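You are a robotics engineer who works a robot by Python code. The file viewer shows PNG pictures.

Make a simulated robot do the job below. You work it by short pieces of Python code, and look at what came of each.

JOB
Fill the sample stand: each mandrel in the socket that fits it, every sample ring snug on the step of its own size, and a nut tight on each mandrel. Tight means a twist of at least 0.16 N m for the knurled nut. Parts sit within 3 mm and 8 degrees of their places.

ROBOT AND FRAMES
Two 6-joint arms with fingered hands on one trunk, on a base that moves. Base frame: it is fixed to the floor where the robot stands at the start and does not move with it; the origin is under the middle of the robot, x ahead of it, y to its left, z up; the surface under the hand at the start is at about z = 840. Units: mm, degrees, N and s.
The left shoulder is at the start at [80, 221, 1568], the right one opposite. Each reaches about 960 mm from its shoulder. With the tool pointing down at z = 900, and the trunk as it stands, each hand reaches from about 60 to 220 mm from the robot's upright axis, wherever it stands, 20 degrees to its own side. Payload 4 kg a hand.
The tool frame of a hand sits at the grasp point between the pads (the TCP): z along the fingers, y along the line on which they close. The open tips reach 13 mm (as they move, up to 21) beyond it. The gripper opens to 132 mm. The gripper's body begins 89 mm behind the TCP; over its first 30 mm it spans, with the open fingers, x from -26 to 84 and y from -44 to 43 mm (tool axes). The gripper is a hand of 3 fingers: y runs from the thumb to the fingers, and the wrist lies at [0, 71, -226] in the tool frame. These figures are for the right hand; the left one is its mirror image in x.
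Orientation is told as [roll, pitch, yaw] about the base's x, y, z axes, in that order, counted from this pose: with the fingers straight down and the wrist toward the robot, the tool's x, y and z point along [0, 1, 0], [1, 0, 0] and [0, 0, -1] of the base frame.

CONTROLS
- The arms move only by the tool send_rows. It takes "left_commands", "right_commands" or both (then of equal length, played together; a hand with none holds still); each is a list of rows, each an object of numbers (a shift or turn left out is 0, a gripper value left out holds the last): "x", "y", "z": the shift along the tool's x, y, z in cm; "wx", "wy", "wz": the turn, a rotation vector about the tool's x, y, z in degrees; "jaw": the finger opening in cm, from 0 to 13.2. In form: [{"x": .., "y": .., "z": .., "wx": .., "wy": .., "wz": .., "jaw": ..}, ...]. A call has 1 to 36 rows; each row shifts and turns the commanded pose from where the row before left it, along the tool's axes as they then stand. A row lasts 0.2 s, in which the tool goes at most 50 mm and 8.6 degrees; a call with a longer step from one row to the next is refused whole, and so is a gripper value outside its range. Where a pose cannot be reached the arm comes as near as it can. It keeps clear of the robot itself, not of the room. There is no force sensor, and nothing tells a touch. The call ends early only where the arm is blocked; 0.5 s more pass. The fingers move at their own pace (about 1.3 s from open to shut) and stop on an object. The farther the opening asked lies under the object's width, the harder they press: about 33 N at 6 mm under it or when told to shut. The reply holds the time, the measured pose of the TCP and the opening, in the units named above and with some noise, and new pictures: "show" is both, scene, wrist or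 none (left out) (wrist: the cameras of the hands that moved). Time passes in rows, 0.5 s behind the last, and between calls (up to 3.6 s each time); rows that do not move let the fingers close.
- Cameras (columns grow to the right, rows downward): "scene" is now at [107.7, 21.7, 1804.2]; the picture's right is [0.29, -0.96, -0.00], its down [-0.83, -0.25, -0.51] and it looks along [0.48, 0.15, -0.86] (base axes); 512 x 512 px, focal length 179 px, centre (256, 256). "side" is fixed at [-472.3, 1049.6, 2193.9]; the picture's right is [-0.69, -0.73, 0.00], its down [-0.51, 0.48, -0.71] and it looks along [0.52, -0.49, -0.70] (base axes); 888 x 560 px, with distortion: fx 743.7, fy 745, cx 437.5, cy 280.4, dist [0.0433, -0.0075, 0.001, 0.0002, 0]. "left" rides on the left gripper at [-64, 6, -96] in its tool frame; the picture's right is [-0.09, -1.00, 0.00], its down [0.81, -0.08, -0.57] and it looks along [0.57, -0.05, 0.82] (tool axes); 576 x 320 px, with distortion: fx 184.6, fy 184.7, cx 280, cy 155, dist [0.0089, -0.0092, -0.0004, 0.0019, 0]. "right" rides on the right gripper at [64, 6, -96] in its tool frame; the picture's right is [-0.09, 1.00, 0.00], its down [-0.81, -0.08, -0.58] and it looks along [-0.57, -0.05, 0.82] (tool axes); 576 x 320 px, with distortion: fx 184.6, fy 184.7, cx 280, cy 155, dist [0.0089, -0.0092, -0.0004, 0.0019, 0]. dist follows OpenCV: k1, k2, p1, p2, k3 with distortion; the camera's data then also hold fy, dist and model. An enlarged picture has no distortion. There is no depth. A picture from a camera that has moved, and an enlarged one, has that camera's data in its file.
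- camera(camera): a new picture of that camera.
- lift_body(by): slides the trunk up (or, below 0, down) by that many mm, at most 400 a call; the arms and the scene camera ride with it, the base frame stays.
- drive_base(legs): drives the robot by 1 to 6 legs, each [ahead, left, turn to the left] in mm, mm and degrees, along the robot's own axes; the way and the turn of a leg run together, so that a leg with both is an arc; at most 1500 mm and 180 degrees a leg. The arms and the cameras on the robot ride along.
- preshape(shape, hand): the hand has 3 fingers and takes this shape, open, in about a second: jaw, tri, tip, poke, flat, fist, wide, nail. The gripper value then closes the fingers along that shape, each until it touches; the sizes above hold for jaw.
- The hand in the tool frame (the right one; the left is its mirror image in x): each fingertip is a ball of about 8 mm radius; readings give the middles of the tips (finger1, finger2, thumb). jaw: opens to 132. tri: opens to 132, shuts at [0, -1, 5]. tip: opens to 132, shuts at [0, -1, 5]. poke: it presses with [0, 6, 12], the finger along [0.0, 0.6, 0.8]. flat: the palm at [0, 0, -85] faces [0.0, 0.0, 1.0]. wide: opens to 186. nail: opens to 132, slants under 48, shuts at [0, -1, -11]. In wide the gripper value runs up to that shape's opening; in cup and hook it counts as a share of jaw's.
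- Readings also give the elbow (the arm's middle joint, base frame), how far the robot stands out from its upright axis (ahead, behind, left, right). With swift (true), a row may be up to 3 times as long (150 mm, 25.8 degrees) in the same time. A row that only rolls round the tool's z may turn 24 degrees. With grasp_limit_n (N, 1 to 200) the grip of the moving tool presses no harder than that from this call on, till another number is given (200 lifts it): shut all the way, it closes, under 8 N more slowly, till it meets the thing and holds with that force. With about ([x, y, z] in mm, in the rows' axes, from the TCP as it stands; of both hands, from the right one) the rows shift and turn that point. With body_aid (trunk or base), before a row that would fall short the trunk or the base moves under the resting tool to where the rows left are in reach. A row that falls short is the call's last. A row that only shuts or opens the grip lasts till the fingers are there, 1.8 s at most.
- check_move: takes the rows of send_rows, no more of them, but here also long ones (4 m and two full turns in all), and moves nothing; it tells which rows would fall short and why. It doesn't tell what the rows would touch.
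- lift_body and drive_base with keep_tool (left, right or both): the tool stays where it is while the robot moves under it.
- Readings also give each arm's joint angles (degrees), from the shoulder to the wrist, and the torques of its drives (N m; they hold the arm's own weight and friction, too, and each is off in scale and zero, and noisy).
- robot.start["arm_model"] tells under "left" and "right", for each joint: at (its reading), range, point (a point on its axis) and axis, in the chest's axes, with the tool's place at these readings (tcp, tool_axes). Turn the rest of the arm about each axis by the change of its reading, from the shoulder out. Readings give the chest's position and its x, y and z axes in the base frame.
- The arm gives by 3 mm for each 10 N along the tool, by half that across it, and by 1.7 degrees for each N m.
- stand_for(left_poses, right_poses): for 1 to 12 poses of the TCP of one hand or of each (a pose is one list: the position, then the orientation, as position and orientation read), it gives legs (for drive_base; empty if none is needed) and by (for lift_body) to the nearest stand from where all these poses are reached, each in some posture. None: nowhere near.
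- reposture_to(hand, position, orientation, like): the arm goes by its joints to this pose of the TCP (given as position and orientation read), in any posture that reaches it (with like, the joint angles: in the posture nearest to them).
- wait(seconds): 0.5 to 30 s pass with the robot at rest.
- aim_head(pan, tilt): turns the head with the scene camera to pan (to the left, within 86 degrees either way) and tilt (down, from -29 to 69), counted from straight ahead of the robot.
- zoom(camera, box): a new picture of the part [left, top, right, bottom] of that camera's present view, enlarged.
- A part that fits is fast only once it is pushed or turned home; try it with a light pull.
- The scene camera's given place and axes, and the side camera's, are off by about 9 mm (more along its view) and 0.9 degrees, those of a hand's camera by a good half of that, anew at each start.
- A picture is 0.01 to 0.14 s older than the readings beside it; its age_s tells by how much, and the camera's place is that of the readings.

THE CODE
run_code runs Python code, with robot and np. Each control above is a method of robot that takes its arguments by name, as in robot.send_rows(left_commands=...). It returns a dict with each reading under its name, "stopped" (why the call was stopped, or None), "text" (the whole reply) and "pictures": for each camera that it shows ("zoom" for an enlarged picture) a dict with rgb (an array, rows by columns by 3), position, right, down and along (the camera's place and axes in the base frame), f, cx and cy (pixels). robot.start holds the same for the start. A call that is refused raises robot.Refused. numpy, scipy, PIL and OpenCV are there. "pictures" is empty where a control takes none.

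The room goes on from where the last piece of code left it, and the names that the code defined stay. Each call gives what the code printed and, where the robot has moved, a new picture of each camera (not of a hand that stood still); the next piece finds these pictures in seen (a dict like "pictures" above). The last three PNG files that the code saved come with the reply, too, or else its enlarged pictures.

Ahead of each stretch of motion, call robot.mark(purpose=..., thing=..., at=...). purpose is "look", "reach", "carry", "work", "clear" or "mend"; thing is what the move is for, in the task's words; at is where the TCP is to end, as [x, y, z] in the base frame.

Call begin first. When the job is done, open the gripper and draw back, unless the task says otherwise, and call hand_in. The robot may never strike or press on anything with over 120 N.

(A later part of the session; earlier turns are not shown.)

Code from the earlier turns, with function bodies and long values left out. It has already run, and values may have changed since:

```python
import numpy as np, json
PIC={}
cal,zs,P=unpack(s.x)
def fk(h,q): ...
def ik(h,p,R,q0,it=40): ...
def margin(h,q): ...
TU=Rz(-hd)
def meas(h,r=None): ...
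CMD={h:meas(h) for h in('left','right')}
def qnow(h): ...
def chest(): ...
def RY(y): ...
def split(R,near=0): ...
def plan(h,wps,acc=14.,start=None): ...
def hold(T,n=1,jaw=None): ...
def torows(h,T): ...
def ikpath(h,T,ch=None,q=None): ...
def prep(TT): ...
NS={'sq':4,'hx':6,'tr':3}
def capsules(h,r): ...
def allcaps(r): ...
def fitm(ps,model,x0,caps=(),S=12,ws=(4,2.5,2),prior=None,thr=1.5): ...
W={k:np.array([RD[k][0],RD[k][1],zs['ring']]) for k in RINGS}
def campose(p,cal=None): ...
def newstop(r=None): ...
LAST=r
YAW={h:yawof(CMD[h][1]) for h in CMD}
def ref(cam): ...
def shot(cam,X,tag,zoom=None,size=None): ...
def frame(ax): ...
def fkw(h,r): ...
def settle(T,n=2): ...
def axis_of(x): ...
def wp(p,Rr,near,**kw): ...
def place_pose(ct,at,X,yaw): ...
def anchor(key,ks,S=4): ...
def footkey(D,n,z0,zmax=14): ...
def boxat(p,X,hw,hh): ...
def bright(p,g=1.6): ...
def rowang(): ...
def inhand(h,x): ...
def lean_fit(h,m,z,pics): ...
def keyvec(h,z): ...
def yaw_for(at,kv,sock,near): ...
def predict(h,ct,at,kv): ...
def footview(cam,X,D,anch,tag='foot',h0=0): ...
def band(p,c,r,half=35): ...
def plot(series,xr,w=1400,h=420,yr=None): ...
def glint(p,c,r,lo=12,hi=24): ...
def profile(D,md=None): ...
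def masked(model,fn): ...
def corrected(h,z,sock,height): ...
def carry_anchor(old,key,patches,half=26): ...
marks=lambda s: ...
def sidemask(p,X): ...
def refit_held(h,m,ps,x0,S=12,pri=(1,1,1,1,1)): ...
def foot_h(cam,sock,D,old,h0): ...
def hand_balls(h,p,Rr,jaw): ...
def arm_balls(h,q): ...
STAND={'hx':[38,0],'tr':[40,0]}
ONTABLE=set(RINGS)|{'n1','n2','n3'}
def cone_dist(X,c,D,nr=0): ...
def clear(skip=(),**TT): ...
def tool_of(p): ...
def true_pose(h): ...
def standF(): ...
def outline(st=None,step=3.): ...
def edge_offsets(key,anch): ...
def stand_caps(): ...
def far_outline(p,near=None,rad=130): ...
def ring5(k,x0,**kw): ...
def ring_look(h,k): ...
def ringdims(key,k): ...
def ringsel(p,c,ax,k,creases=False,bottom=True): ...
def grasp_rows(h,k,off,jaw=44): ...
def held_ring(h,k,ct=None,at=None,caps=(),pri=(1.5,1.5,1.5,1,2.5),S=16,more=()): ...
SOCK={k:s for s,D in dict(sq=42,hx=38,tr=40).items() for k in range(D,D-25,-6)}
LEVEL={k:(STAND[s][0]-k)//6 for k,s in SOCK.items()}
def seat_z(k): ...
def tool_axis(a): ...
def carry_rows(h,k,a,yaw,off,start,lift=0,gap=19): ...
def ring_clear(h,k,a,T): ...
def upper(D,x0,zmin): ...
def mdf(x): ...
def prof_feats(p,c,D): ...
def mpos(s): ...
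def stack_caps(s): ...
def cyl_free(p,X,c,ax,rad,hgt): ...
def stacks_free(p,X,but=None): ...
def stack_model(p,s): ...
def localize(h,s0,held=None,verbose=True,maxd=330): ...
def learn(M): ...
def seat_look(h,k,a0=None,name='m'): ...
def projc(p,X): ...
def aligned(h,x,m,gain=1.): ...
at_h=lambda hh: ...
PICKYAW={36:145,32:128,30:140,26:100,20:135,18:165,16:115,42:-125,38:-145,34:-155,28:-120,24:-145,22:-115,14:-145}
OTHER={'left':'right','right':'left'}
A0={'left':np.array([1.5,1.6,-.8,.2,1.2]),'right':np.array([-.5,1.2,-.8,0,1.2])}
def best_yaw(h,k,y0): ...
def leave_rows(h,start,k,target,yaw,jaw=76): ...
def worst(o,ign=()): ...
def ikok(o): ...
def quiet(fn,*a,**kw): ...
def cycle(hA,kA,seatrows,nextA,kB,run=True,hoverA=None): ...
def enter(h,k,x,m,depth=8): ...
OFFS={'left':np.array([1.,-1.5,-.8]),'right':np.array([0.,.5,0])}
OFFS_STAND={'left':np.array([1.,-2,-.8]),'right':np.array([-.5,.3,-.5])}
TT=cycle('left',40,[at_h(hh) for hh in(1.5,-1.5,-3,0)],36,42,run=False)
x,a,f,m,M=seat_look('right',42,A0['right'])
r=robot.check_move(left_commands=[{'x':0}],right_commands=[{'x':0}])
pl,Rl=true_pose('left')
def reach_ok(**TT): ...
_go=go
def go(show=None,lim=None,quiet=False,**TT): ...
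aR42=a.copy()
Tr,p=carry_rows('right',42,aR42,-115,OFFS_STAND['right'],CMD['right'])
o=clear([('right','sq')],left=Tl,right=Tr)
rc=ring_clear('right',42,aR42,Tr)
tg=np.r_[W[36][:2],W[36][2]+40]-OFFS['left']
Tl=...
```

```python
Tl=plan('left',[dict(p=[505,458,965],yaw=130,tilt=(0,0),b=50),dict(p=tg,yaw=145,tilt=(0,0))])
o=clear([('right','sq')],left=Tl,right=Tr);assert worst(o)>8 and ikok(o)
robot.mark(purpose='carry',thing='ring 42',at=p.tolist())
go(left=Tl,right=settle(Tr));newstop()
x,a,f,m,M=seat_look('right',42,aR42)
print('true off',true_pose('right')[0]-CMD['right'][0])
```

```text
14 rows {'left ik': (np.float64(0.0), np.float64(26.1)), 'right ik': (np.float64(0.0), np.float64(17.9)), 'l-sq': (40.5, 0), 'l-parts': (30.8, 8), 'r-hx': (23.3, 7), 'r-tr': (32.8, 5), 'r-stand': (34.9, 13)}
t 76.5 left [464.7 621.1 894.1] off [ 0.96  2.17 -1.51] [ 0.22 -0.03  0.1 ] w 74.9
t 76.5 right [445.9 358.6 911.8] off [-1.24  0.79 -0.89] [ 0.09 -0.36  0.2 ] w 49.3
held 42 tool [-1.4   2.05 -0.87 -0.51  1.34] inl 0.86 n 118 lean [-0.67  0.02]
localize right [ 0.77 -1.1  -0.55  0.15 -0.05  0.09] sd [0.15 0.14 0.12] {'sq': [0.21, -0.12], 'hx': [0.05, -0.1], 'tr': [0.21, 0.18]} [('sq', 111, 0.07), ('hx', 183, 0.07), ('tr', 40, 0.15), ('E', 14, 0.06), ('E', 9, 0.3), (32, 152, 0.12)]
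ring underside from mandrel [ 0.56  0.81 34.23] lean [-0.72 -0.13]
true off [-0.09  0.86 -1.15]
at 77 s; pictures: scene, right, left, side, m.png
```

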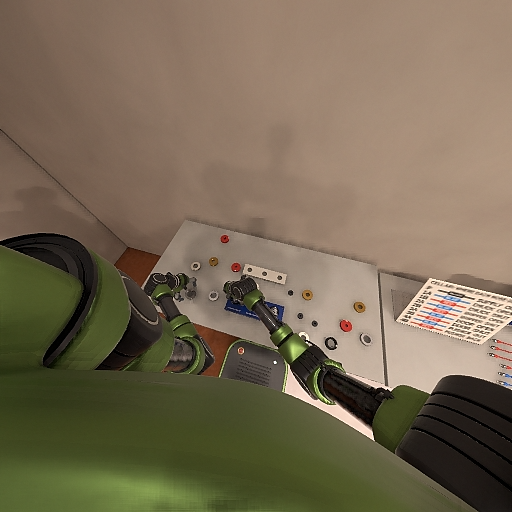

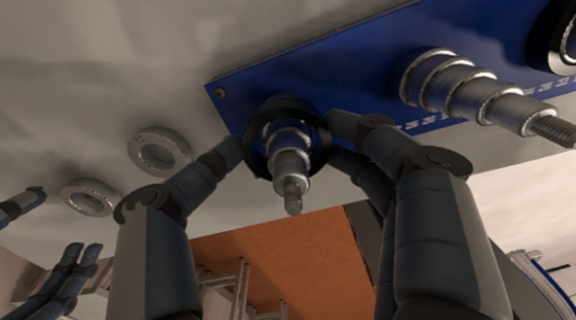

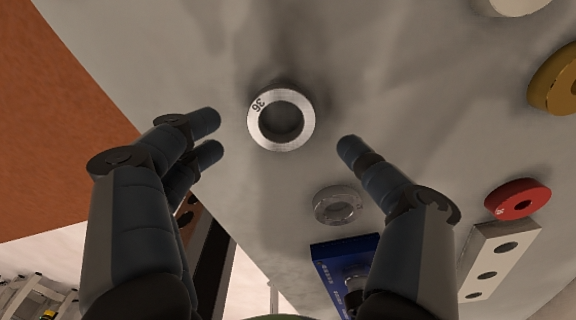

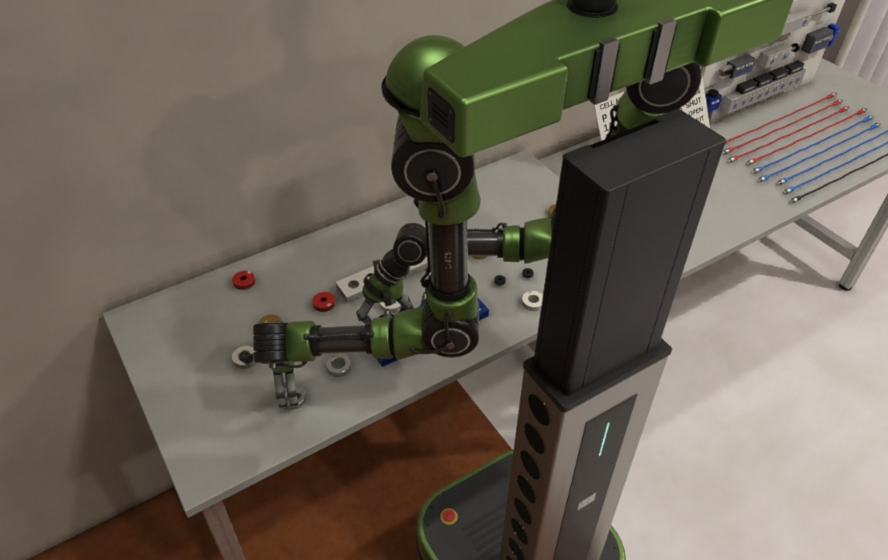

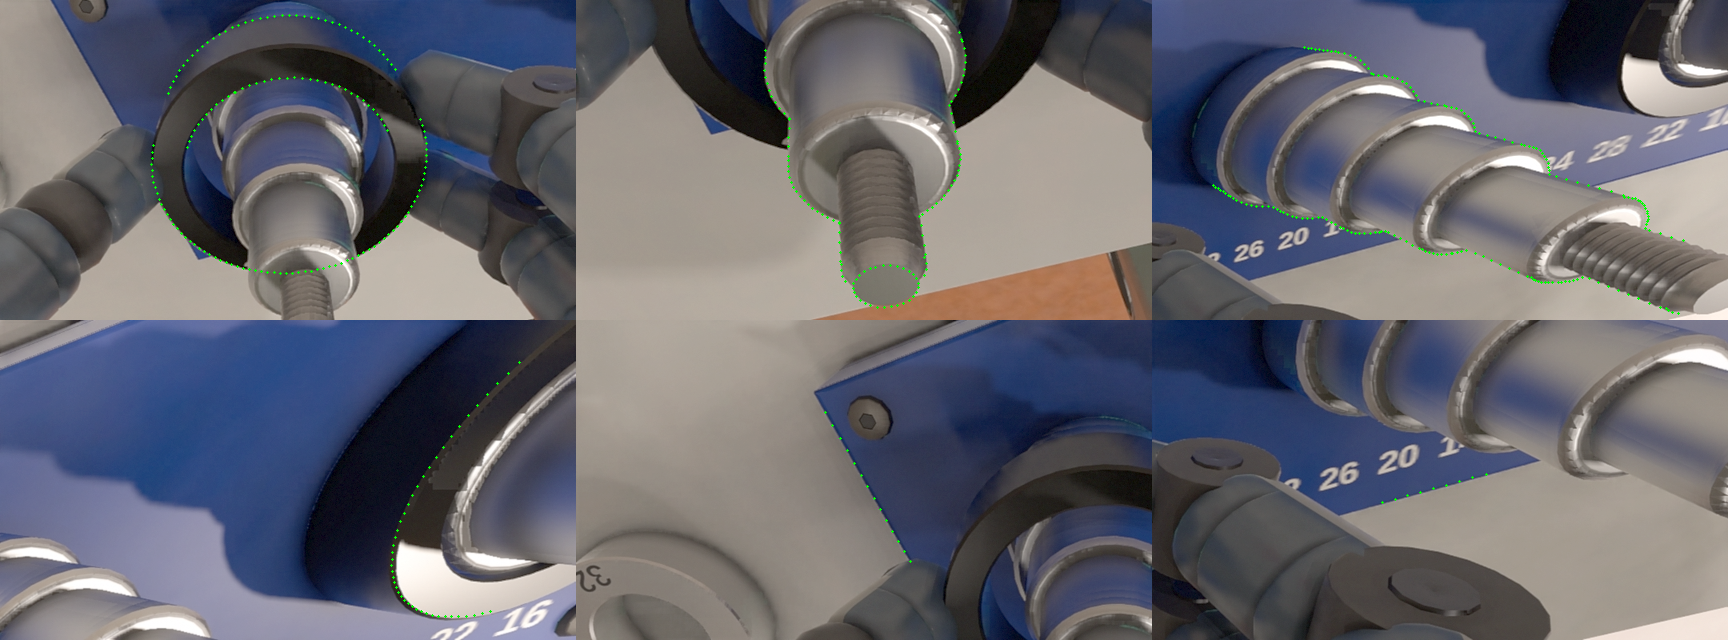

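```python
FWD=TU[:,0]
def carry_rows(h,k,a,yaw,off,start,lift=0,gap=19,bulge=0,X=None,s=None):
    s=s or SOCK[k];X=X if X is not None else [*mpos(s)[:2],W[s][2]+16*(LEVEL[k]+1)+gap+15]
    p,Rr=place_pose(np.array(a[:3]),tool_axis(a),X,yaw);p=p-off
    p0=start[0];top=max(993-off[2],p[2]);d=(p-p0)*[1,1,0];L=np.linalg.norm(d);u=d/L
    near=[q for q in np.arange(0,L,5.) if min(np.linalg.norm((p0+u*q-W[m])[:2]) for m in NS)<125];s1=near[0] if near else L*.6
    y0=split(start[1],YAW[h])[0];w=[]
    if lift: w.append(dict(d=[0,0,lift],v=30,b=lift*.6))
    if s1>25 or bulge: w.append(dict(p=np.r_[(p0+u*s1+FWD*bulge)[:2],top],yaw=y0+(yaw-y0)*max(s1/L,.5),b=35))
    else: w.append(dict(p=np.r_[p0[:2],top],b=28))
    if top-p[2]>3: w+=[wp(np.r_[p[:2],top],Rr,yaw,b=min(17,top-p[2])),wp(p,Rr,yaw,v=26)]
    else: w.append(wp(p,Rr,yaw))
    return plan(h,w,start=start),p
def leave_rows(h,start,k,target,yaw,jaw=76,bulge=0):
    p0=start[0];top=max(986,p0[2]+25);d=(np.array(target)-p0)*[1,1,0];L=np.linalg.norm(d);u=d/L;y0=split(start[1],YAW[h])[0]
    near=[q for q in np.arange(0,L,5.) if min(np.linalg.norm((p0+u*q-W[m])[:2]) for m in NS)<95];s1=min(max(near[-1],L*.35),L-1)
    w=[dict(p=np.r_[p0[:2],top],v=40,b=20),dict(p=np.r_[(p0+u*s1+FWD*bulge)[:2],top],yaw=y0+(yaw-y0)*min(1,s1/L),tilt=(0,0),b=45,jaw=jaw),dict(p=target,yaw=yaw,tilt=(0,0))]
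    return plan(h,w,start=start)
def elbow_ok(h,T):
    E=np.array([fk(h,q)[2][2] for q in ikpath(h,T)[0]]);return bool(np.all(abs(E[:,1])>np.interp(E[:,0],[-20,40],[183,172])))
def free(h,T): return elbow_ok(h,T) and reach_ok(**{h:T[:36]})[0]
def cycle(hA,kA,seatrows,nextA,kB,run=True,hoverA=None):
    hB=OTHER[hA];T0=list(seatrows);T0+=hold(T0[-1],2,70)
    tgt,yw,jw=hoverA or (np.r_[W[nextA][:2],W[nextA][2]+40]-OFFS[hA],PICKYAW[nextA],76)
    for bl in(0,20,40,60,80,100):
        TA=T0+leave_rows(hA,T0[-1][:2],kA,tgt,yw,jw,bl)
        if free(hA,TA):break
    else: raise RuntimeError('no route A')
    STAND[SOCK[kA]][1]=LEVEL[kA]+1;skip=[(hA,SOCK[kA])];TT={hA:TA}
    if kB:
        off,_=ring_look(hB,kB);OFFS[hB]=off;Tg,g=grasp_rows(hB,kB,off);yB=best_yaw(hB,kB,split(CMD[hB][1],YAW[hB])[0])
        for bl2 in(0,20,40,60,80,100):
            Tc,p=carry_rows(hB,kB,A0[hB],yB,OFFS_STAND[hB],Tg[-1][:2],lift=30,bulge=bl2)
            if free(hB,Tg+Tc):break
        else: raise RuntimeError('no route B')
        skip+=[(hB,kB),(hB,SOCK[kB])]
        for wait in range(max(0,len(seatrows)-2),20):
            TT[hB]=hold(CMD[hB],wait)+Tg+settle(Tc);o=quiet(clear,skip,**TT)
            if o['arms'][0]>35: break
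        rc=ring_clear(hB,kB,A0[hB],Tc);print('wait',wait,'yaw',yB,'bulge',bl,bl2,'ring clearance',rc,'grasp',g)
        assert rc>8
    o=clear(skip,**TT);assert worst(o,[hA[0]+'-stand'])>7 and ikok(o)
    n=max(len(T) for T in TT.values());assert n<=36,n
    if not run: return TT
    if kB: robot.mark(purpose='carry',thing='ring %d (the other hand sets ring %d home and clears)'%(kB,kA),at=p.tolist())
    else: robot.mark(purpose='clear',thing='ring %d'%kA,at=np.array(tgt).tolist())
    r=go(**TT);newstop()
    if kB:
        ONTABLE.discard(kB);print(r[hB+'_fingertips']);assert 44.5<r[hB+'_gripper_width']<54
def put_on(h,k,x,a,m,M):
    learn(M);OFFS_STAND[h]=true_pose(h)[0]-CMD[h][0];A0[h]=.6*A0[h]+.4*a
    H=enter(h,k,x,m);x2,a2,f2,m2,M2=seat_look(h,k,a,name='in');hh=x2[2]-15-seat_z(k);print('ring',k,'above its seat',hh.round(2))
    assert hh<11.5,'not entered'
    learn(M2);dz=hh-8
    return [H(q-dz) for q in(4.5,1,-2,-3.5,0)]
rows=put_on('right',42,x,a,m,M)
TT=cycle('right',42,rows,38,36,run=False)
```

```text
t 78.7 right [446.2 358.1 885.8] off [-0.55  1.07 -1.13] [ 0.03 -0.55  0.2 ] w 49.3
held 42 tool [-1.46  2.1  -0.71 -0.07  1.79] inl 0.91 n 110 lean [ 0.12 -0.54]
localize right [ 0.16 -1.28 -0.21  0.02 -0.02 -0.01] sd [0.21 0.13 0.13] {'sq': [0.26, -0.08], 'hx': [0.05, -0.16]} [('sq', 168, 0.06), ('hx', 122, 0.06), ('E', 17, 0.04), ('E', 6, 0.17)]
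ring underside from mandrel [ 0.11 -0.17  8.89] lean [ 0.1  -0.56]
ring 42 above its seat 8.39
Traceback (most recent call last):
  File "code75", line 58, in <module>
    TT=cycle('right',42,rows,38,36,run=False)
  File "code75", line 29, in cycle
    else: raise RuntimeError('no route A')
          ^^^^^^^^^^^^^^^^^^^^^^^^^^^^^^^^
RuntimeError: no route A
at 79 s; pictures: scene, right, side, in.png
```

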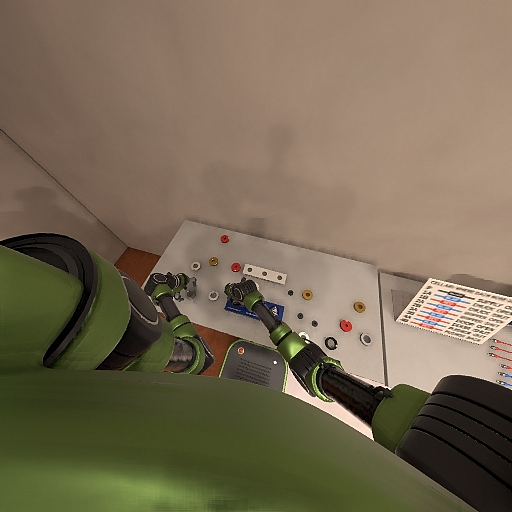

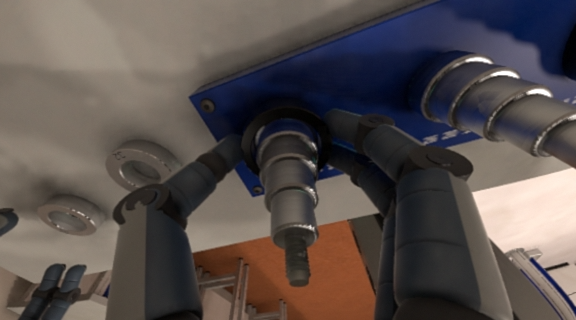

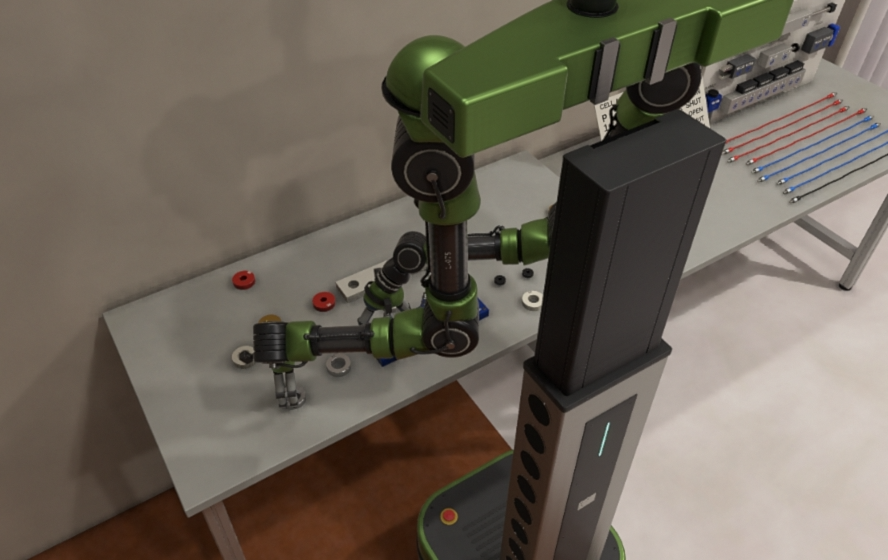

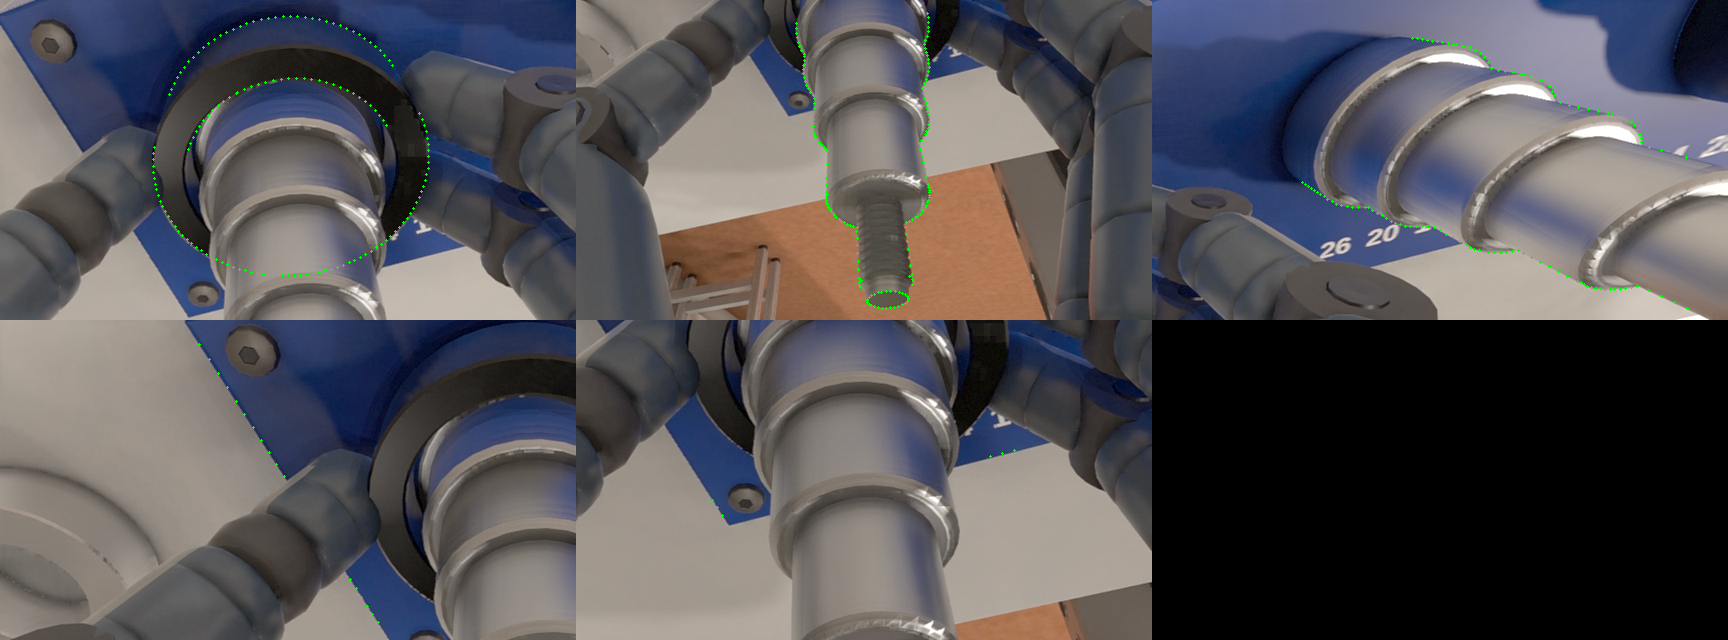

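```python
c,A=chest()
def elb(h,X,y,q0=None,ch=None):
    c,A=ch or chest();q,e=ik(h,A.T@(np.array(X)-c),A.T@RY(y),q0 if q0 is not None else [20,-10,90,35,-70,100],80);return fk(h,q)[2][2].round()[:2].astype(int).tolist(),round(margin(h,q)) if e<.5 else 'x',q
for k in(38,28,34,14,'n3','n2'):
    X=W.get(k,P[k])
    for y in(-70,-85,-100,-115,-130,-150,-170):
        print(k,y,[elb('right',[X[0],X[1],zz],y)[:2] for zz in(855,895,950,990)])
```

```text
38 -70 [([49, -204], 2), ([39, -198], 'x'), ([34, -194], 'x'), ([35, -194], 'x')]
38 -85 [([42, -197], 6), ([33, -191], 0), ([27, -186], 'x'), ([28, -186], 'x')]
38 -100 [([33, -188], 12), ([24, -181], 6), ([18, -176], 'x'), ([18, -176], 'x')]
38 -115 [([23, -177], 19), ([15, -169], 14), ([8, -164], 7), ([8, -163], 2)]
38 -130 [([12, -164], 28), ([4, -157], 23), ([-3, -151], 16), ([-4, -150], 11)]
38 -150 [([-4, -149], 41), ([-13, -141], 36), ([-20, -134], 29), ([-22, -133], 24)]
38 -170 [([-22, -139], 40), ([-32, -131], 38), ([-40, -124], 29), ([-43, -122], 22)]
28 -70 [([-13, -212], 15), ([-25, -211], 9), ([-34, -210], 2), ([-35, -210], 'x')]
28 -85 [([-27, -207], 22), ([-39, -205], 17), ([-49, -204], 10), ([-51, -203], 5)]
28 -100 [([-42, -201], 31), ([-54, -199], 26), ([-65, -197], 19), ([-68, -197], 14)]
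28 -115 [([-58, -198], 39), ([-71, -196], 36), ([-82, -194], 29), ([-85, -193], 22)]
28 -130 [([-74, -199], 37), ([-87, -197], 34), ([-99, -195], 27), ([-103, -194], 20)]
28 -150 [([-92, -211], 34), ([-106, -210], 31), ([-119, -209], 26), ([-125, -209], 19)]
28 -170 [([-101, -238], 20), ([-116, -239], 17), ([-130, -240], 14), ([-136, -241], 12)]
34 -70 [([170, -318], 3), ([159, -306], 'x'), ([151, -299], 'x'), ([150, -299], 'x')]
34 -85 [([161, -316], 5), ([151, -304], 'x'), ([144, -297], 'x'), ([143, -298], 'x')]
34 -100 [([150, -310], 9), ([141, -299], 2), ([135, -292], 'x'), ([134, -292], 'x')]
34 -115 [([138, -300], 15), ([130, -290], 8), ([124, -283], 0), ([124, -282], 'x')]
34 -130 [([126, -288], 21), ([118, -277], 15), ([113, -271], 8), ([113, -271], 3)]
34 -150 [([110, -268], 32), ([103, -258], 27), ([98, -252], 19), ([98, -252], 14)]
34 -170 [([95, -247], 45), ([88, -238], 39), ([84, -232], 32), ([84, -232], 27)]
14 -70 [([156, -272], 4), ([144, -265], 'x'), ([137, -261], 'x'), ([137, -262], 'x')]
14 -85 [([145, -269], 8), ([134, -261], 1), ([127, -257], 'x'), ([127, -258], 'x')]
14 -100 [([131, -263], 14), ([121, -255], 7), ([115, -250], 'x'), ([115, -251], 'x')]
14 -115 [([117, -253], 20), ([108, -246], 15), ([102, -242], 7), ([102, -242], 2)]
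14 -130 [([102, -243], 29), ([93, -235], 23), ([88, -231], 16), ([88, -231], 11)]
14 -150 [([83, -227], 41), ([74, -220], 36), ([68, -215], 29), ([69, -216], 24)]
14 -170 [([65, -213], 55), ([56, -206], 49), ([50, -202], 42), ([50, -202], 37)]
n3 -70 [([73, -221], 10), ([62, -218], 4), ([56, -217], 'x'), ([57, -217], 'x')]
n3 -85 [([59, -217], 17), ([48, -214], 11), ([41, -213], 3), ([42, -213], 'x')]
n3 -100 [([43, -212], 24), ([33, -209], 19), ([25, -207], 12), ([25, -207], 7)]
n3 -115 [([26, -207], 34), ([16, -204], 29), ([8, -202], 22), ([8, -202], 17)]
n3 -130 [([9, -203], 44), ([-1, -199], 39), ([-9, -197], 32), ([-10, -197], 27)]
n3 -150 [([-11, -201], 47), ([-23, -198], 44), ([-32, -196], 33), ([-33, -195], 27)]
n3 -170 [([-28, -205], 37), ([-39, -204], 33), ([-49, -202], 29), ([-51, -202], 25)]
n2 -70 [([83, -221], 17), ([72, -221], 11), ([65, -221], 4), ([65, -221], 'x')]
n2 -85 [([66, -221], 25), ([55, -221], 19), ([48, -221], 12), ([48, -221], 7)]
n2 -100 [([48, -221], 34), ([37, -221], 29), ([29, -221], 22), ([29, -221], 17)]
n2 -115 [([30, -221], 44), ([19, -221], 39), ([11, -221], 32), ([11, -221], 27)]
n2 -130 [([14, -223], 51), ([2, -223], 47), ([-6, -223], 37), ([-6, -223], 30)]
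n2 -150 [([-3, -228], 44), ([-15, -229], 39), ([-23, -230], 35), ([-24, -230], 28)]
n2 -170 [([-11, -237], 9), ([-22, -239], 7), ([-31, -241], 5), ([-33, -241], 4)]
at 79 s; pictures: none, as the robot has not moved
```

```python
for k,ys in[(38,(-100,-108,-115,-125)),(28,(-85,-100,-115))]:
  for y in ys:
    for via in([400,60,975],):
        p0=CMD['right'][0]
        T=plan('right',[dict(p=np.r_[p0[:2],986],b=20),dict(p=via,yaw=-110,tilt=(0,0),b=45),dict(p=[*W[k][:2],890],yaw=y,b=0),dict(p=[*W[k][:2],855])])
        ok,tx=reach_ok(right=T);Q,E=ikpath('right',T);el=np.array([fk('right',q)[2][2][:2] for q in Q]);j=np.argmin(abs(el[:,1]))
        print(k,y,ok,'margin',round(min(margin('right',q) for q in Q),1),'elbow',el[j].round(),'' if ok else tx[:130])
```

```text
38 -100 True margin 8.0 elbow [ 134. -144.] 
38 -108 True margin 11.8 elbow [ 134. -144.] 
38 -115 True margin 15.4 elbow [ 134. -144.] 
38 -125 True margin 19.3 elbow [ 134. -144.] 
28 -85 True margin 18.2 elbow [ 134. -144.] 
28 -100 True margin 19.1 elbow [ 134. -144.] 
28 -115 True margin 19.1 elbow [ 134. -144.]
at 79 s; pictures: scene, side
```

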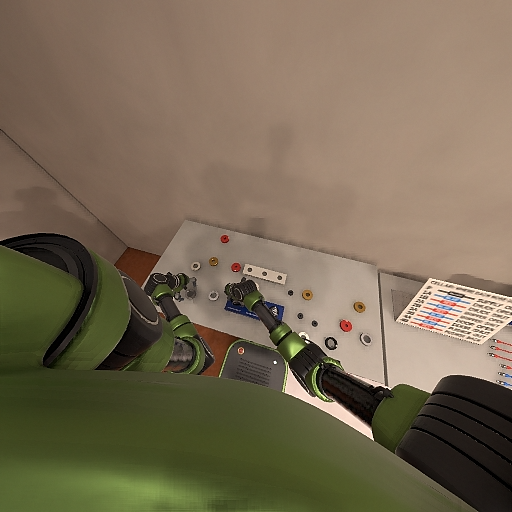

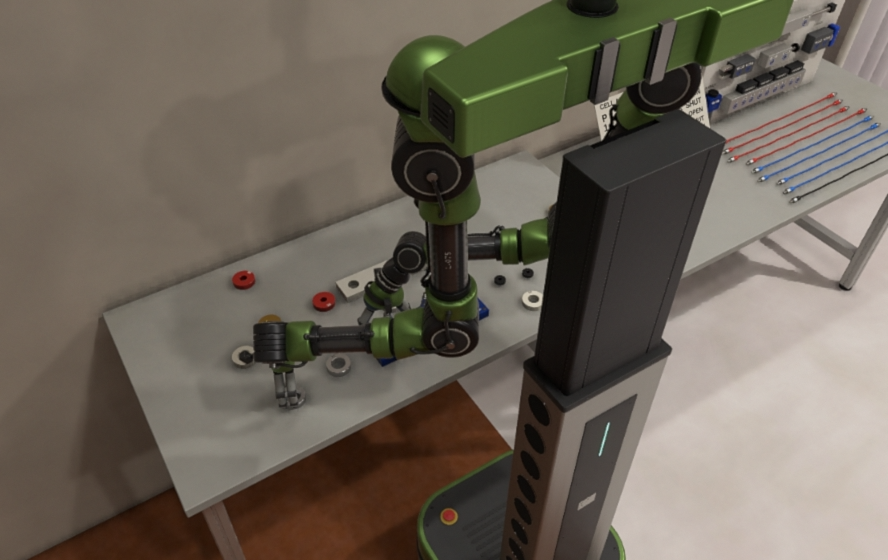

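```python
def elbow_ok(h,T):
    E=np.array([fk(h,q)[2][2] for q in ikpath(h,T)[0]]);return bool(np.all(abs(E[:,1])>np.interp(E[:,0],[-20,0,30],[182,165,100])))
PICKYAW.update({38:-112,28:-100,34:-145,14:-132})
OFFS_STAND['left']=np.array([.8,.5,-1.2])
cycle('right',42,rows,38,36)
x,a,f,m,M=seat_look('left',36,A0['left'])
```

```text
ring 36 seen at [-1.07  0.39 -0.01] inl 0.43 free z [-1.27  0.1  -1.32] 0.92 n 187 / 202
Traceback (most recent call last):
  File "code78", line 6, in <module>
    cycle('right',42,rows,38,36)
    ~~~~~^^^^^^^^^^^^^^^^^^^^^^^
  File "code75", line 32, in cycle
    off,_=ring_look(hB,kB);OFFS[hB]=off;Tg,g=grasp_rows(hB,kB,off);yB=best_yaw(hB,kB,split(CMD[hB][1],YAW[hB])[0])
          ~~~~~~~~~^^^^^^^
  File "code59", line 27, in ring_look
    assert f['inl']>.55 and np.linalg.norm(x[:3]-W[k])<4
           ^^^^^^^^^^^^^^^^^^^^^^^^^^^^^^^^^^^^^^^^^^^^^
AssertionError
at 79 s; pictures: scene, side, 409_zoom.png
```

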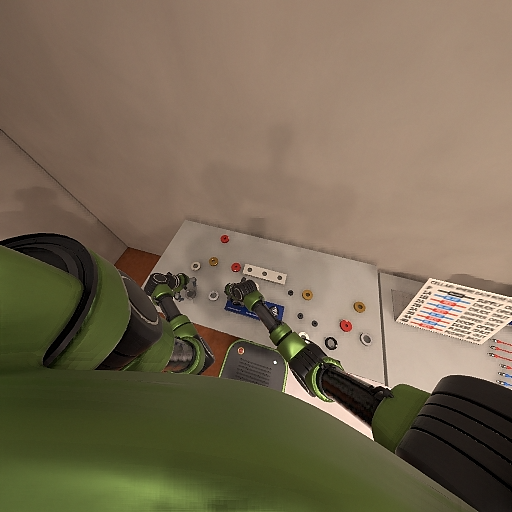

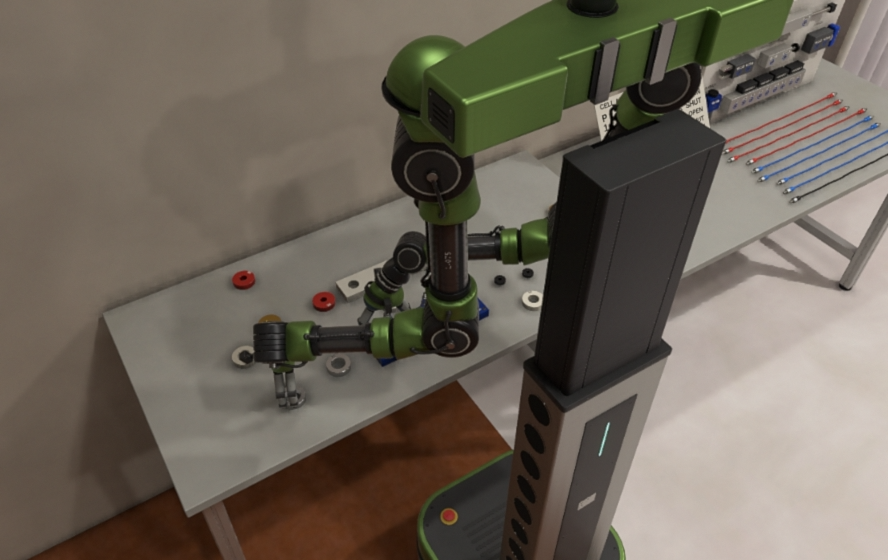

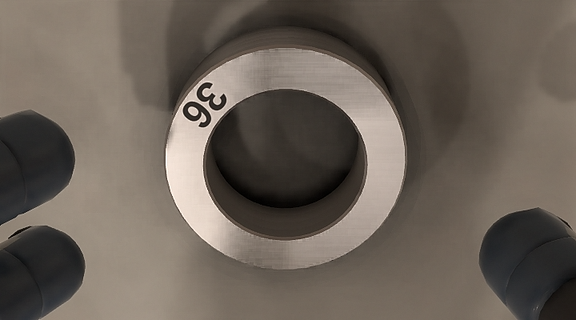

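```python
def ring6(k,x0,**kw):
    """as ring5, with x[5] = how far the seen top edges lie in from the model's"""
    sel={}
    def m(x,p):
        if id(p) not in sel: sel[id(p)]=ringsel(p,np.array(x0[:3]),axis_of(x0),k,**kw)
        S=sel[id(p)];F=frame(axis_of(x));a=S[:,2];top=S[:,1]<1;r_=S[:,0]+np.where(S[:,0]>27,-1,1)*x[5]*top;d=S[:,1]-top*min(x[5],.25)
        return x[:3]+np.stack([r_*np.cos(a),r_*np.sin(a),-d],1)@F.T,np.stack([-np.sin(a),np.cos(a),0*a],1)@F.T
    return m
def ring_look(h,k):
    key=shot(h,W[k]-[0,0,5],'r%d'%k,size=(33,10));p=PIC[key];x=np.r_[W[k],0,0,0];caps=allcaps(LAST)
    g=fitm(p,ring6(k,x,creases=True,bottom=False),x,caps,S=18,prior=np.array([5,5,5,1e-3,1e-3,.3]));x=g['x']
    t,Rr=tool_of(p);dz1=.5*(meas(h)[0][2]-t[2]);dz2=np.clip(W[k][2]-x[2],-2,2);dz=.55*dz1+.45*dz2
    print('ring',k,'seen at',x[:3]-W[k],'bevel',x[5].round(2),'inl',g['inl'].round(2),'dz',round(dz1,2),round(dz2,2))
    assert g['inl']>.55 and np.linalg.norm(x[:3]-W[k])<4.5
    o=campose(p)[0];d=x[:3]-o;c=o+d*(W[k][2]-dz-o[2])/d[2]
    return t+(W[k]-c)-CMD[h][0],key
def held_ring(h,k,ct=None,at=None,caps=(),pri=(1.5,1.5,.8,.7,2.5,.2),S=16,more=()):
    p0=ref(h);t,Rr=tool_of(p0)
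    ct=np.array([0,.2,-1.]) if ct is None else np.array(ct);at=np.array([0,1.2]) if at is None else np.array(at)
    def toX(a):
        ax=Rr@np.r_[np.radians(a[3:5]),-1];return np.r_[t+Rr@a[:3],np.degrees(ax[:2]/ax[2]),a[5]]
    a=np.r_[ct,at,0];key=shot(h,toX(a)[:3]-[0,0,6],'held%d'%k,size=(32,9));ps=[PIC[key]]+list(more);caps=capsules(h,LAST)+list(caps)
    mm=ring6(k,toX(a));f=fitm(ps,lambda b,p:mm(toX(b),p),a,caps,S=S,ws=(5,3,2),prior=np.array(pri)*.25)
    a=f['x'];x=toX(a);print('held',k,'tool',a,'inl',f['inl'].round(2),'n',f['n'])
    return x[:5],a[:5],key,f
cycle('right',42,rows,38,36)
x,a,f,m,M=seat_look('left',36,A0['left'])
```

```text
ring 36 seen at [-0.74  1.07  0.79] bevel 0.47 inl 1.0 dz 0.2 -0.79
Traceback (most recent call last):
  File "code79", line 27, in <module>
    cycle('right',42,rows,38,36)
    ~~~~~^^^^^^^^^^^^^^^^^^^^^^^
  File "code75", line 36, in cycle
    else: raise RuntimeError('no route B')
          ^^^^^^^^^^^^^^^^^^^^^^^^^^^^^^^^
RuntimeError: no route B
at 79 s; pictures: scene, side, 412_zoom.png
```

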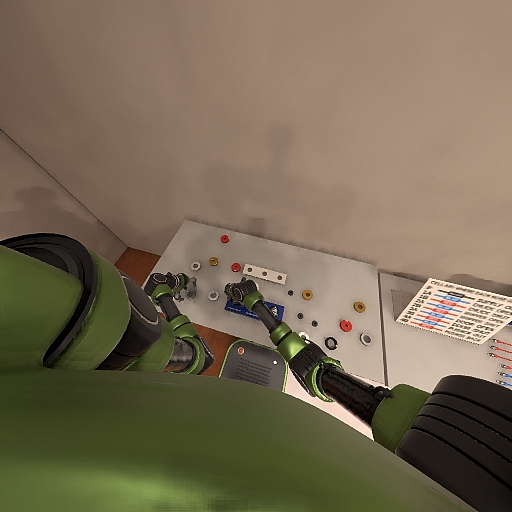

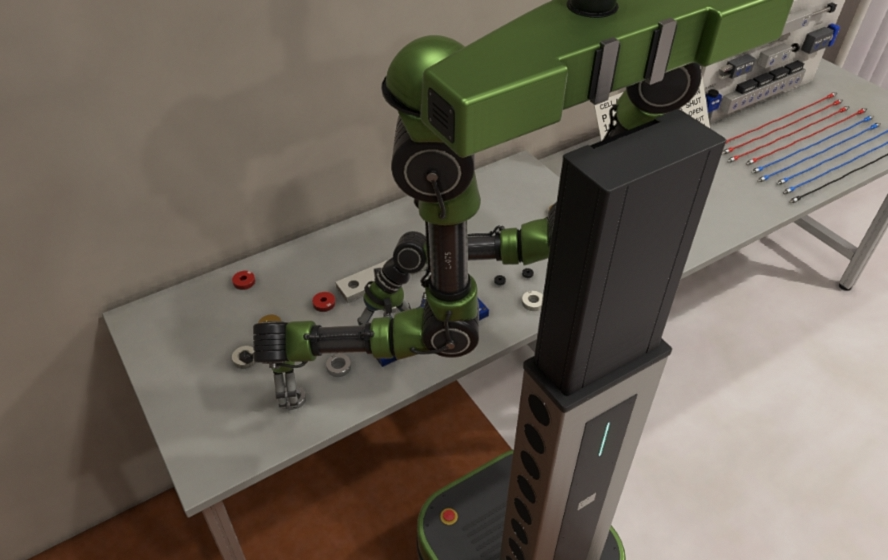

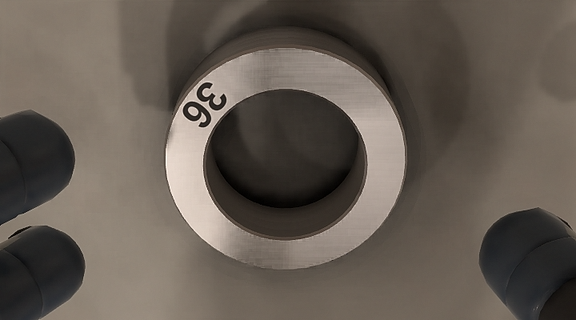

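```python
print(best_yaw('left',36,145))
off,_=ring_look('left',36);Tg,g=grasp_rows('left',36,off)
for y in(135,120,105,95):
    for bl in(0,30,60):
        Tc,p=carry_rows('left',36,A0['left'],y,OFFS_STAND['left'],Tg[-1][:2],lift=30,bulge=bl);Q,E=ikpath('left',Tg+Tc);el=np.array([fk('left',q)[2][2][:2] for q in Q]);mm=abs(el[:,1])-np.interp(el[:,0],[-20,0,30],[182,165,100]);j=mm.argmin()
        print(y,bl,reach_ok(left=Tg+Tc)[0],'elbow',el[j].round(),j,'margin',round(min(margin('left',q) for q in Q)))
```

```text
145.0
ring 36 seen at [-0.74  1.06  0.79] bevel 0.47 inl 1.0 dz 0.2 -0.79
135 0 False elbow [-25. 161.] 13 margin 24
135 30 False elbow [-29. 186.] 14 margin 25
135 60 False elbow [-23. 196.] 15 margin 25
120 0 False elbow [-16. 164.] 13 margin 25
120 30 False elbow [-18. 186.] 14 margin 26
120 60 False elbow [-12. 196.] 15 margin 26
105 0 False elbow [ -7. 168.] 13 margin 26
105 30 False elbow [ -6. 189.] 14 margin 27
105 60 False elbow [-16. 205.] 16 margin 28
95 0 False elbow [ -9. 177.] 14 margin 22
95 30 False elbow [ -4. 195.] 15 margin 23
95 60 False elbow [-13. 211.] 17 margin 23
at 79 s; pictures: scene, side, 418_zoom.png
```

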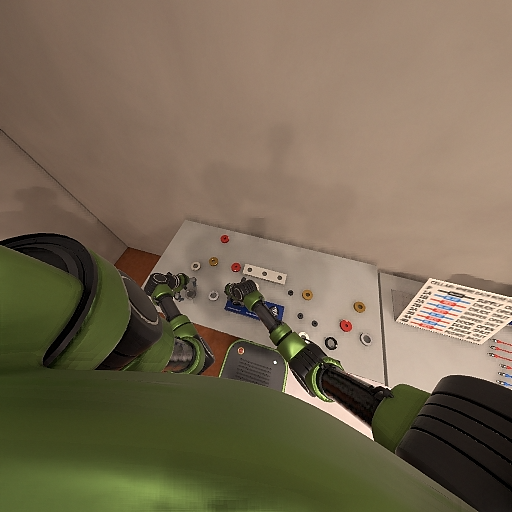

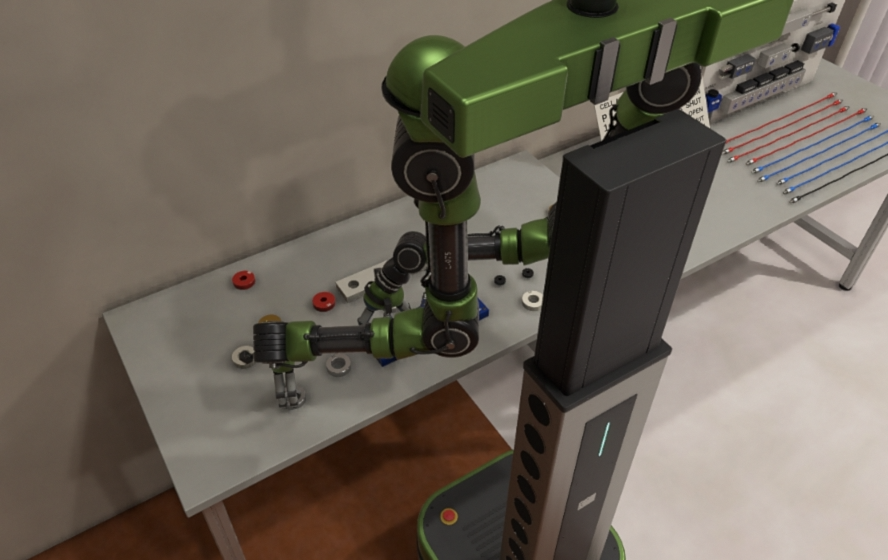

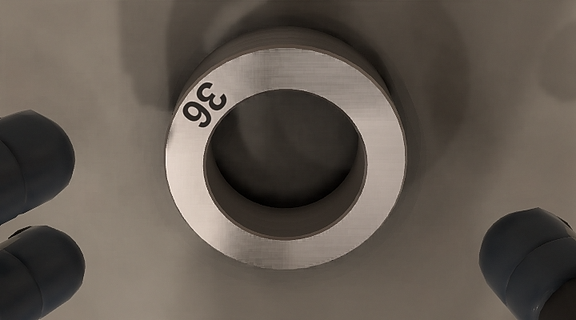

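```python
def free(h,T): Q,E=ikpath(h,T);return elbow_ok(h,T) and E.max()<1 and min(margin(h,q) for q in Q)>4
_best_yaw=best_yaw
def best_yaw(h,k,y0): return _best_yaw(h,k,float(np.clip(y0,-120,122)))
TT=cycle('right',42,rows,38,36,run=False);ok,tx=reach_ok(**TT);print(tx)
if ok:
    cycle('right',42,rows,38,36)
    x,a,f,m,M=seat_look('left',36,A0['left'])
```

```text
ring 36 seen at [-0.74  1.06  0.79] bevel 0.47 inl 1.0 dz 0.2 -0.79
wait 3 yaw 120.0 bulge 40 20 ring clearance 22.9 grasp [463.72 616.77 856.76]
25 rows {'left ik': (np.float64(0.0), np.float64(25.5)), 'right ik': (np.float64(0.0), np.float64(12.3)), 'r-hx': (16.2, 11), 'r-tr': (17.0, 13), 'r-parts': (30.9, 24), 'r-stand': (-3.0, 3), 'l-hx': (55.6, 24), 'l-stand': (51.7, 22)}
every row is in reach
left fingertips at the last pose, as now bent (base frame): [[434.0, 402.0, 923.0], [413.0, 390.0, 923.0], [471.0, 315.0, 922.0]]
right fingertips at the last pose, as now bent (base frame): [[289.0, -160.0, 888.0], [266.0, -152.0, 888.0], [301.0, -97.0, 890.0]]
ring 36 seen at [-0.74  1.06  0.79] bevel 0.47 inl 1.0 dz 0.2 -0.79
wait 3 yaw 120.0 bulge 40 20 ring clearance 22.9 grasp [463.72 616.77 856.76]
25 rows {'left ik': (np.float64(0.0), np.float64(25.5)), 'right ik': (np.float64(0.0), np.float64(12.3)), 'r-hx': (16.2, 11), 'r-tr': (17.0, 13), 'r-parts': (30.9, 24), 'r-stand': (-3.0, 3), 'l-hx': (55.6, 24), 'l-stand': (51.7, 22)}
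t 85.0 right [ 288.6 -125.7  891.9] off [-0.58  0.58 -3.16] [-0.02 -0.32 -0.2 ] w 74.9
t 85.0 left [446.6 355.  927.5] off [ 0.74 -0.52 -2.08] [-0.02 -0.36  0.3 ] w 48.5
[[-11.9, 32.6, 5.3], [11.9, 31.7, 5.5], [-0.5, -31.2, 3.6]]
held 36 tool [-1.35  1.93 -0.65  0.06  1.43  0.05] inl 0.77 n 128
localize left [1.02 0.66 0.12 0.02 0.02 0.08] sd [0.16 0.18 0.21] {'sq': [0.25, -0.08], 'hx': [0.23, -0.23]} [('sq', 125, 0.12), ('hx', 68, 0.07), ('E', 30, 0.3), (26, 180, 0.15)]
ring underside from mandrel [ 2.47  0.81 49.99] lean [-0.41  0.2 ]
at 85 s; pictures: scene, right, left, side, m.png
```

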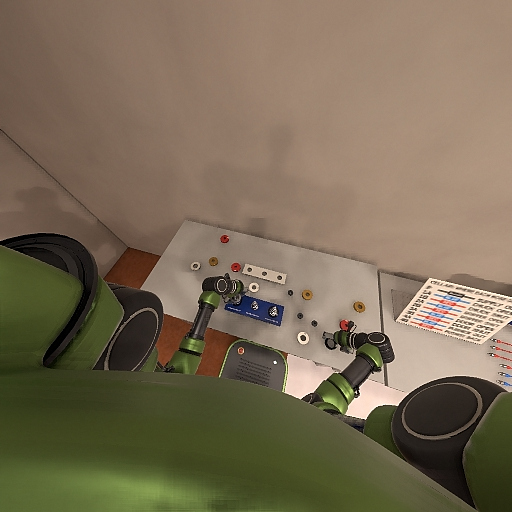

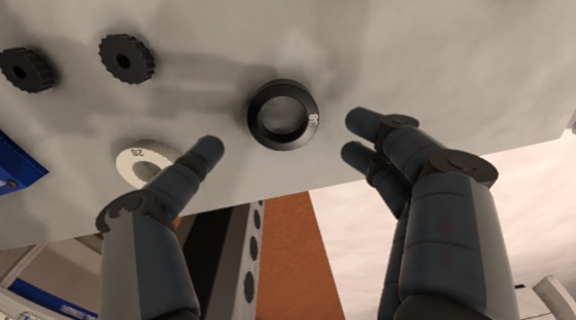

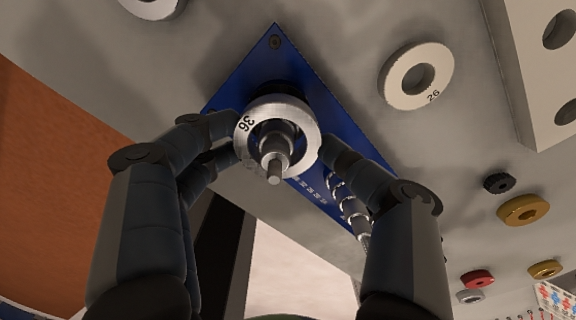

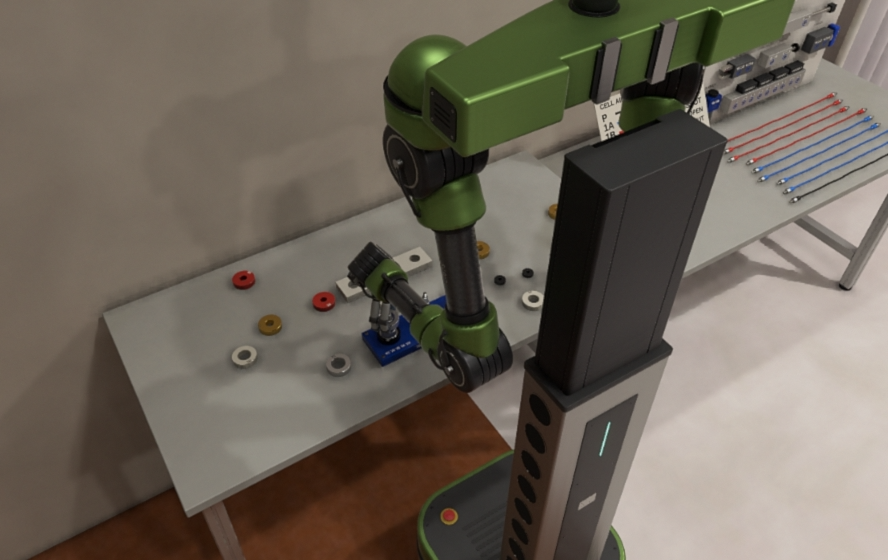

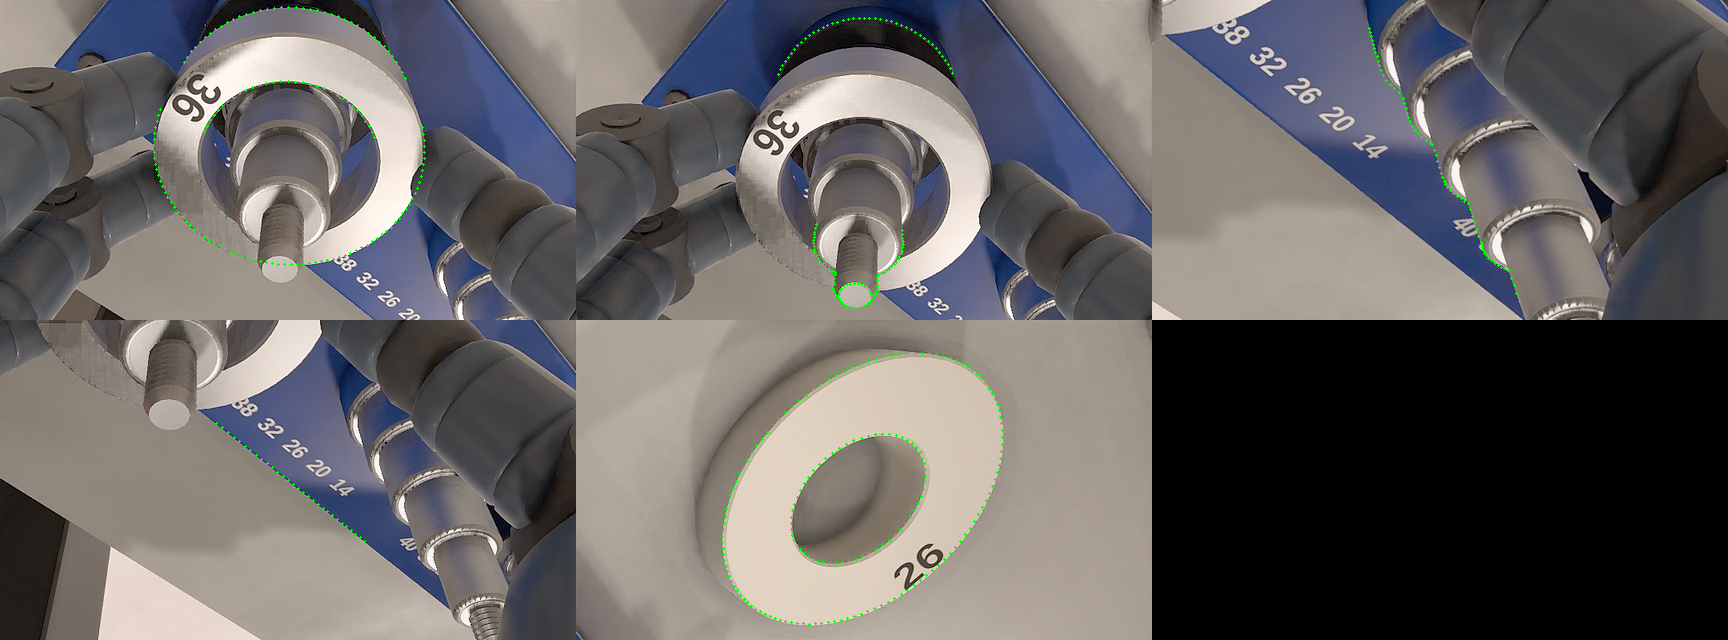

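```python
def step(h,k,nextA,kB,hoverA=None):
    global x,a,f,m,M,rows
    rows=put_on(h,k,x,a,m,M)
    cycle(h,k,rows,nextA,kB,hoverA=hoverA)
    if kB: x,a,f,m,M=seat_look(OTHER[h],kB,A0[OTHER[h]])
step('left',36,32,38)
```

```text
t 86.9 left [445.6 354.4 902.2] off [ 2.12 -0.26 -1.48] [-0.16 -0.27  0.2 ] w 48.4
held 36 tool [-1.29  1.76 -0.59  0.02  0.68  0.03] inl 0.85 n 112
localize left [ 0.71  0.06  0.25  0.03 -0.02 -0.04] sd [0.16 0.18 0.19] {'sq': [0.23, -0.05], 'hx': [0.28, -0.22]} [('sq', 149, 0.08), ('hx', 50, 0.05), ('E', 24, 0.2), (26, 180, 0.16)]
ring underside from mandrel [ 0.52  0.2  24.71] lean [ 0.57 -0.44]
ring 36 above its seat 8.61
ring 38 seen at [-0.78  0.5   0.02] bevel 0.13 inl 0.78 dz 0.16 -0.02
wait 3 yaw -115.0 bulge 20 40 ring clearance 22.1 grasp [ 289.86 -127.08  858.1 ]
29 rows {'left ik': (np.float64(0.0), np.float64(27.2)), 'right ik': (np.float64(0.0), np.float64(12.3)), 'l-hx': (43.5, 5), 'l-parts': (32.7, 28), 'l-stand': (13.5, 3), 'r-tr': (24.5, 19), 'r-sq': (32.7, 26), 'r-parts': (47.5, 7), 'r-stand': (35.6, 26)}
t 93.2 left [465.9 490.  894.4] off [-0.17  1.45 -2.56] [-0.16 -0.12  0.2 ] w 75.4
t 93.2 right [428.2 259.3 911.4] off [ 0.76  0.71 -2.1 ] [-0.17 -0.26  0.2 ] w 48.4
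[[11.8, 30.9, 5.1], [-12.1, 32.6, 5.2], [-0.5, -31.5, 3.3]]
held 38 tool [-1.71  1.69 -0.24 -0.39  1.5   0.02] inl 0.85 n 120
localize right [ 0.08 -0.34 -1.13 -0.03 -0.12  0.11] sd [0.13 0.13 0.09] {'sq': [0.37, -0.09], 'hx': [0.21, -0.26], 'tr': [0.26, 0.31]} [('sq', 123, 0.2), ('hx', 111, 0.08), ('tr', 237, 0.1), ('E', 13, 0.18), ('E', 10, 0.02), ('E', 8, 0.26), (32, 165, 0.16)]
ring underside from mandrel [ 0.38  0.46 34.43] lean [-0.54  0.02]
at 93 s; pictures: scene, right, left, side, in.png, m.png
```

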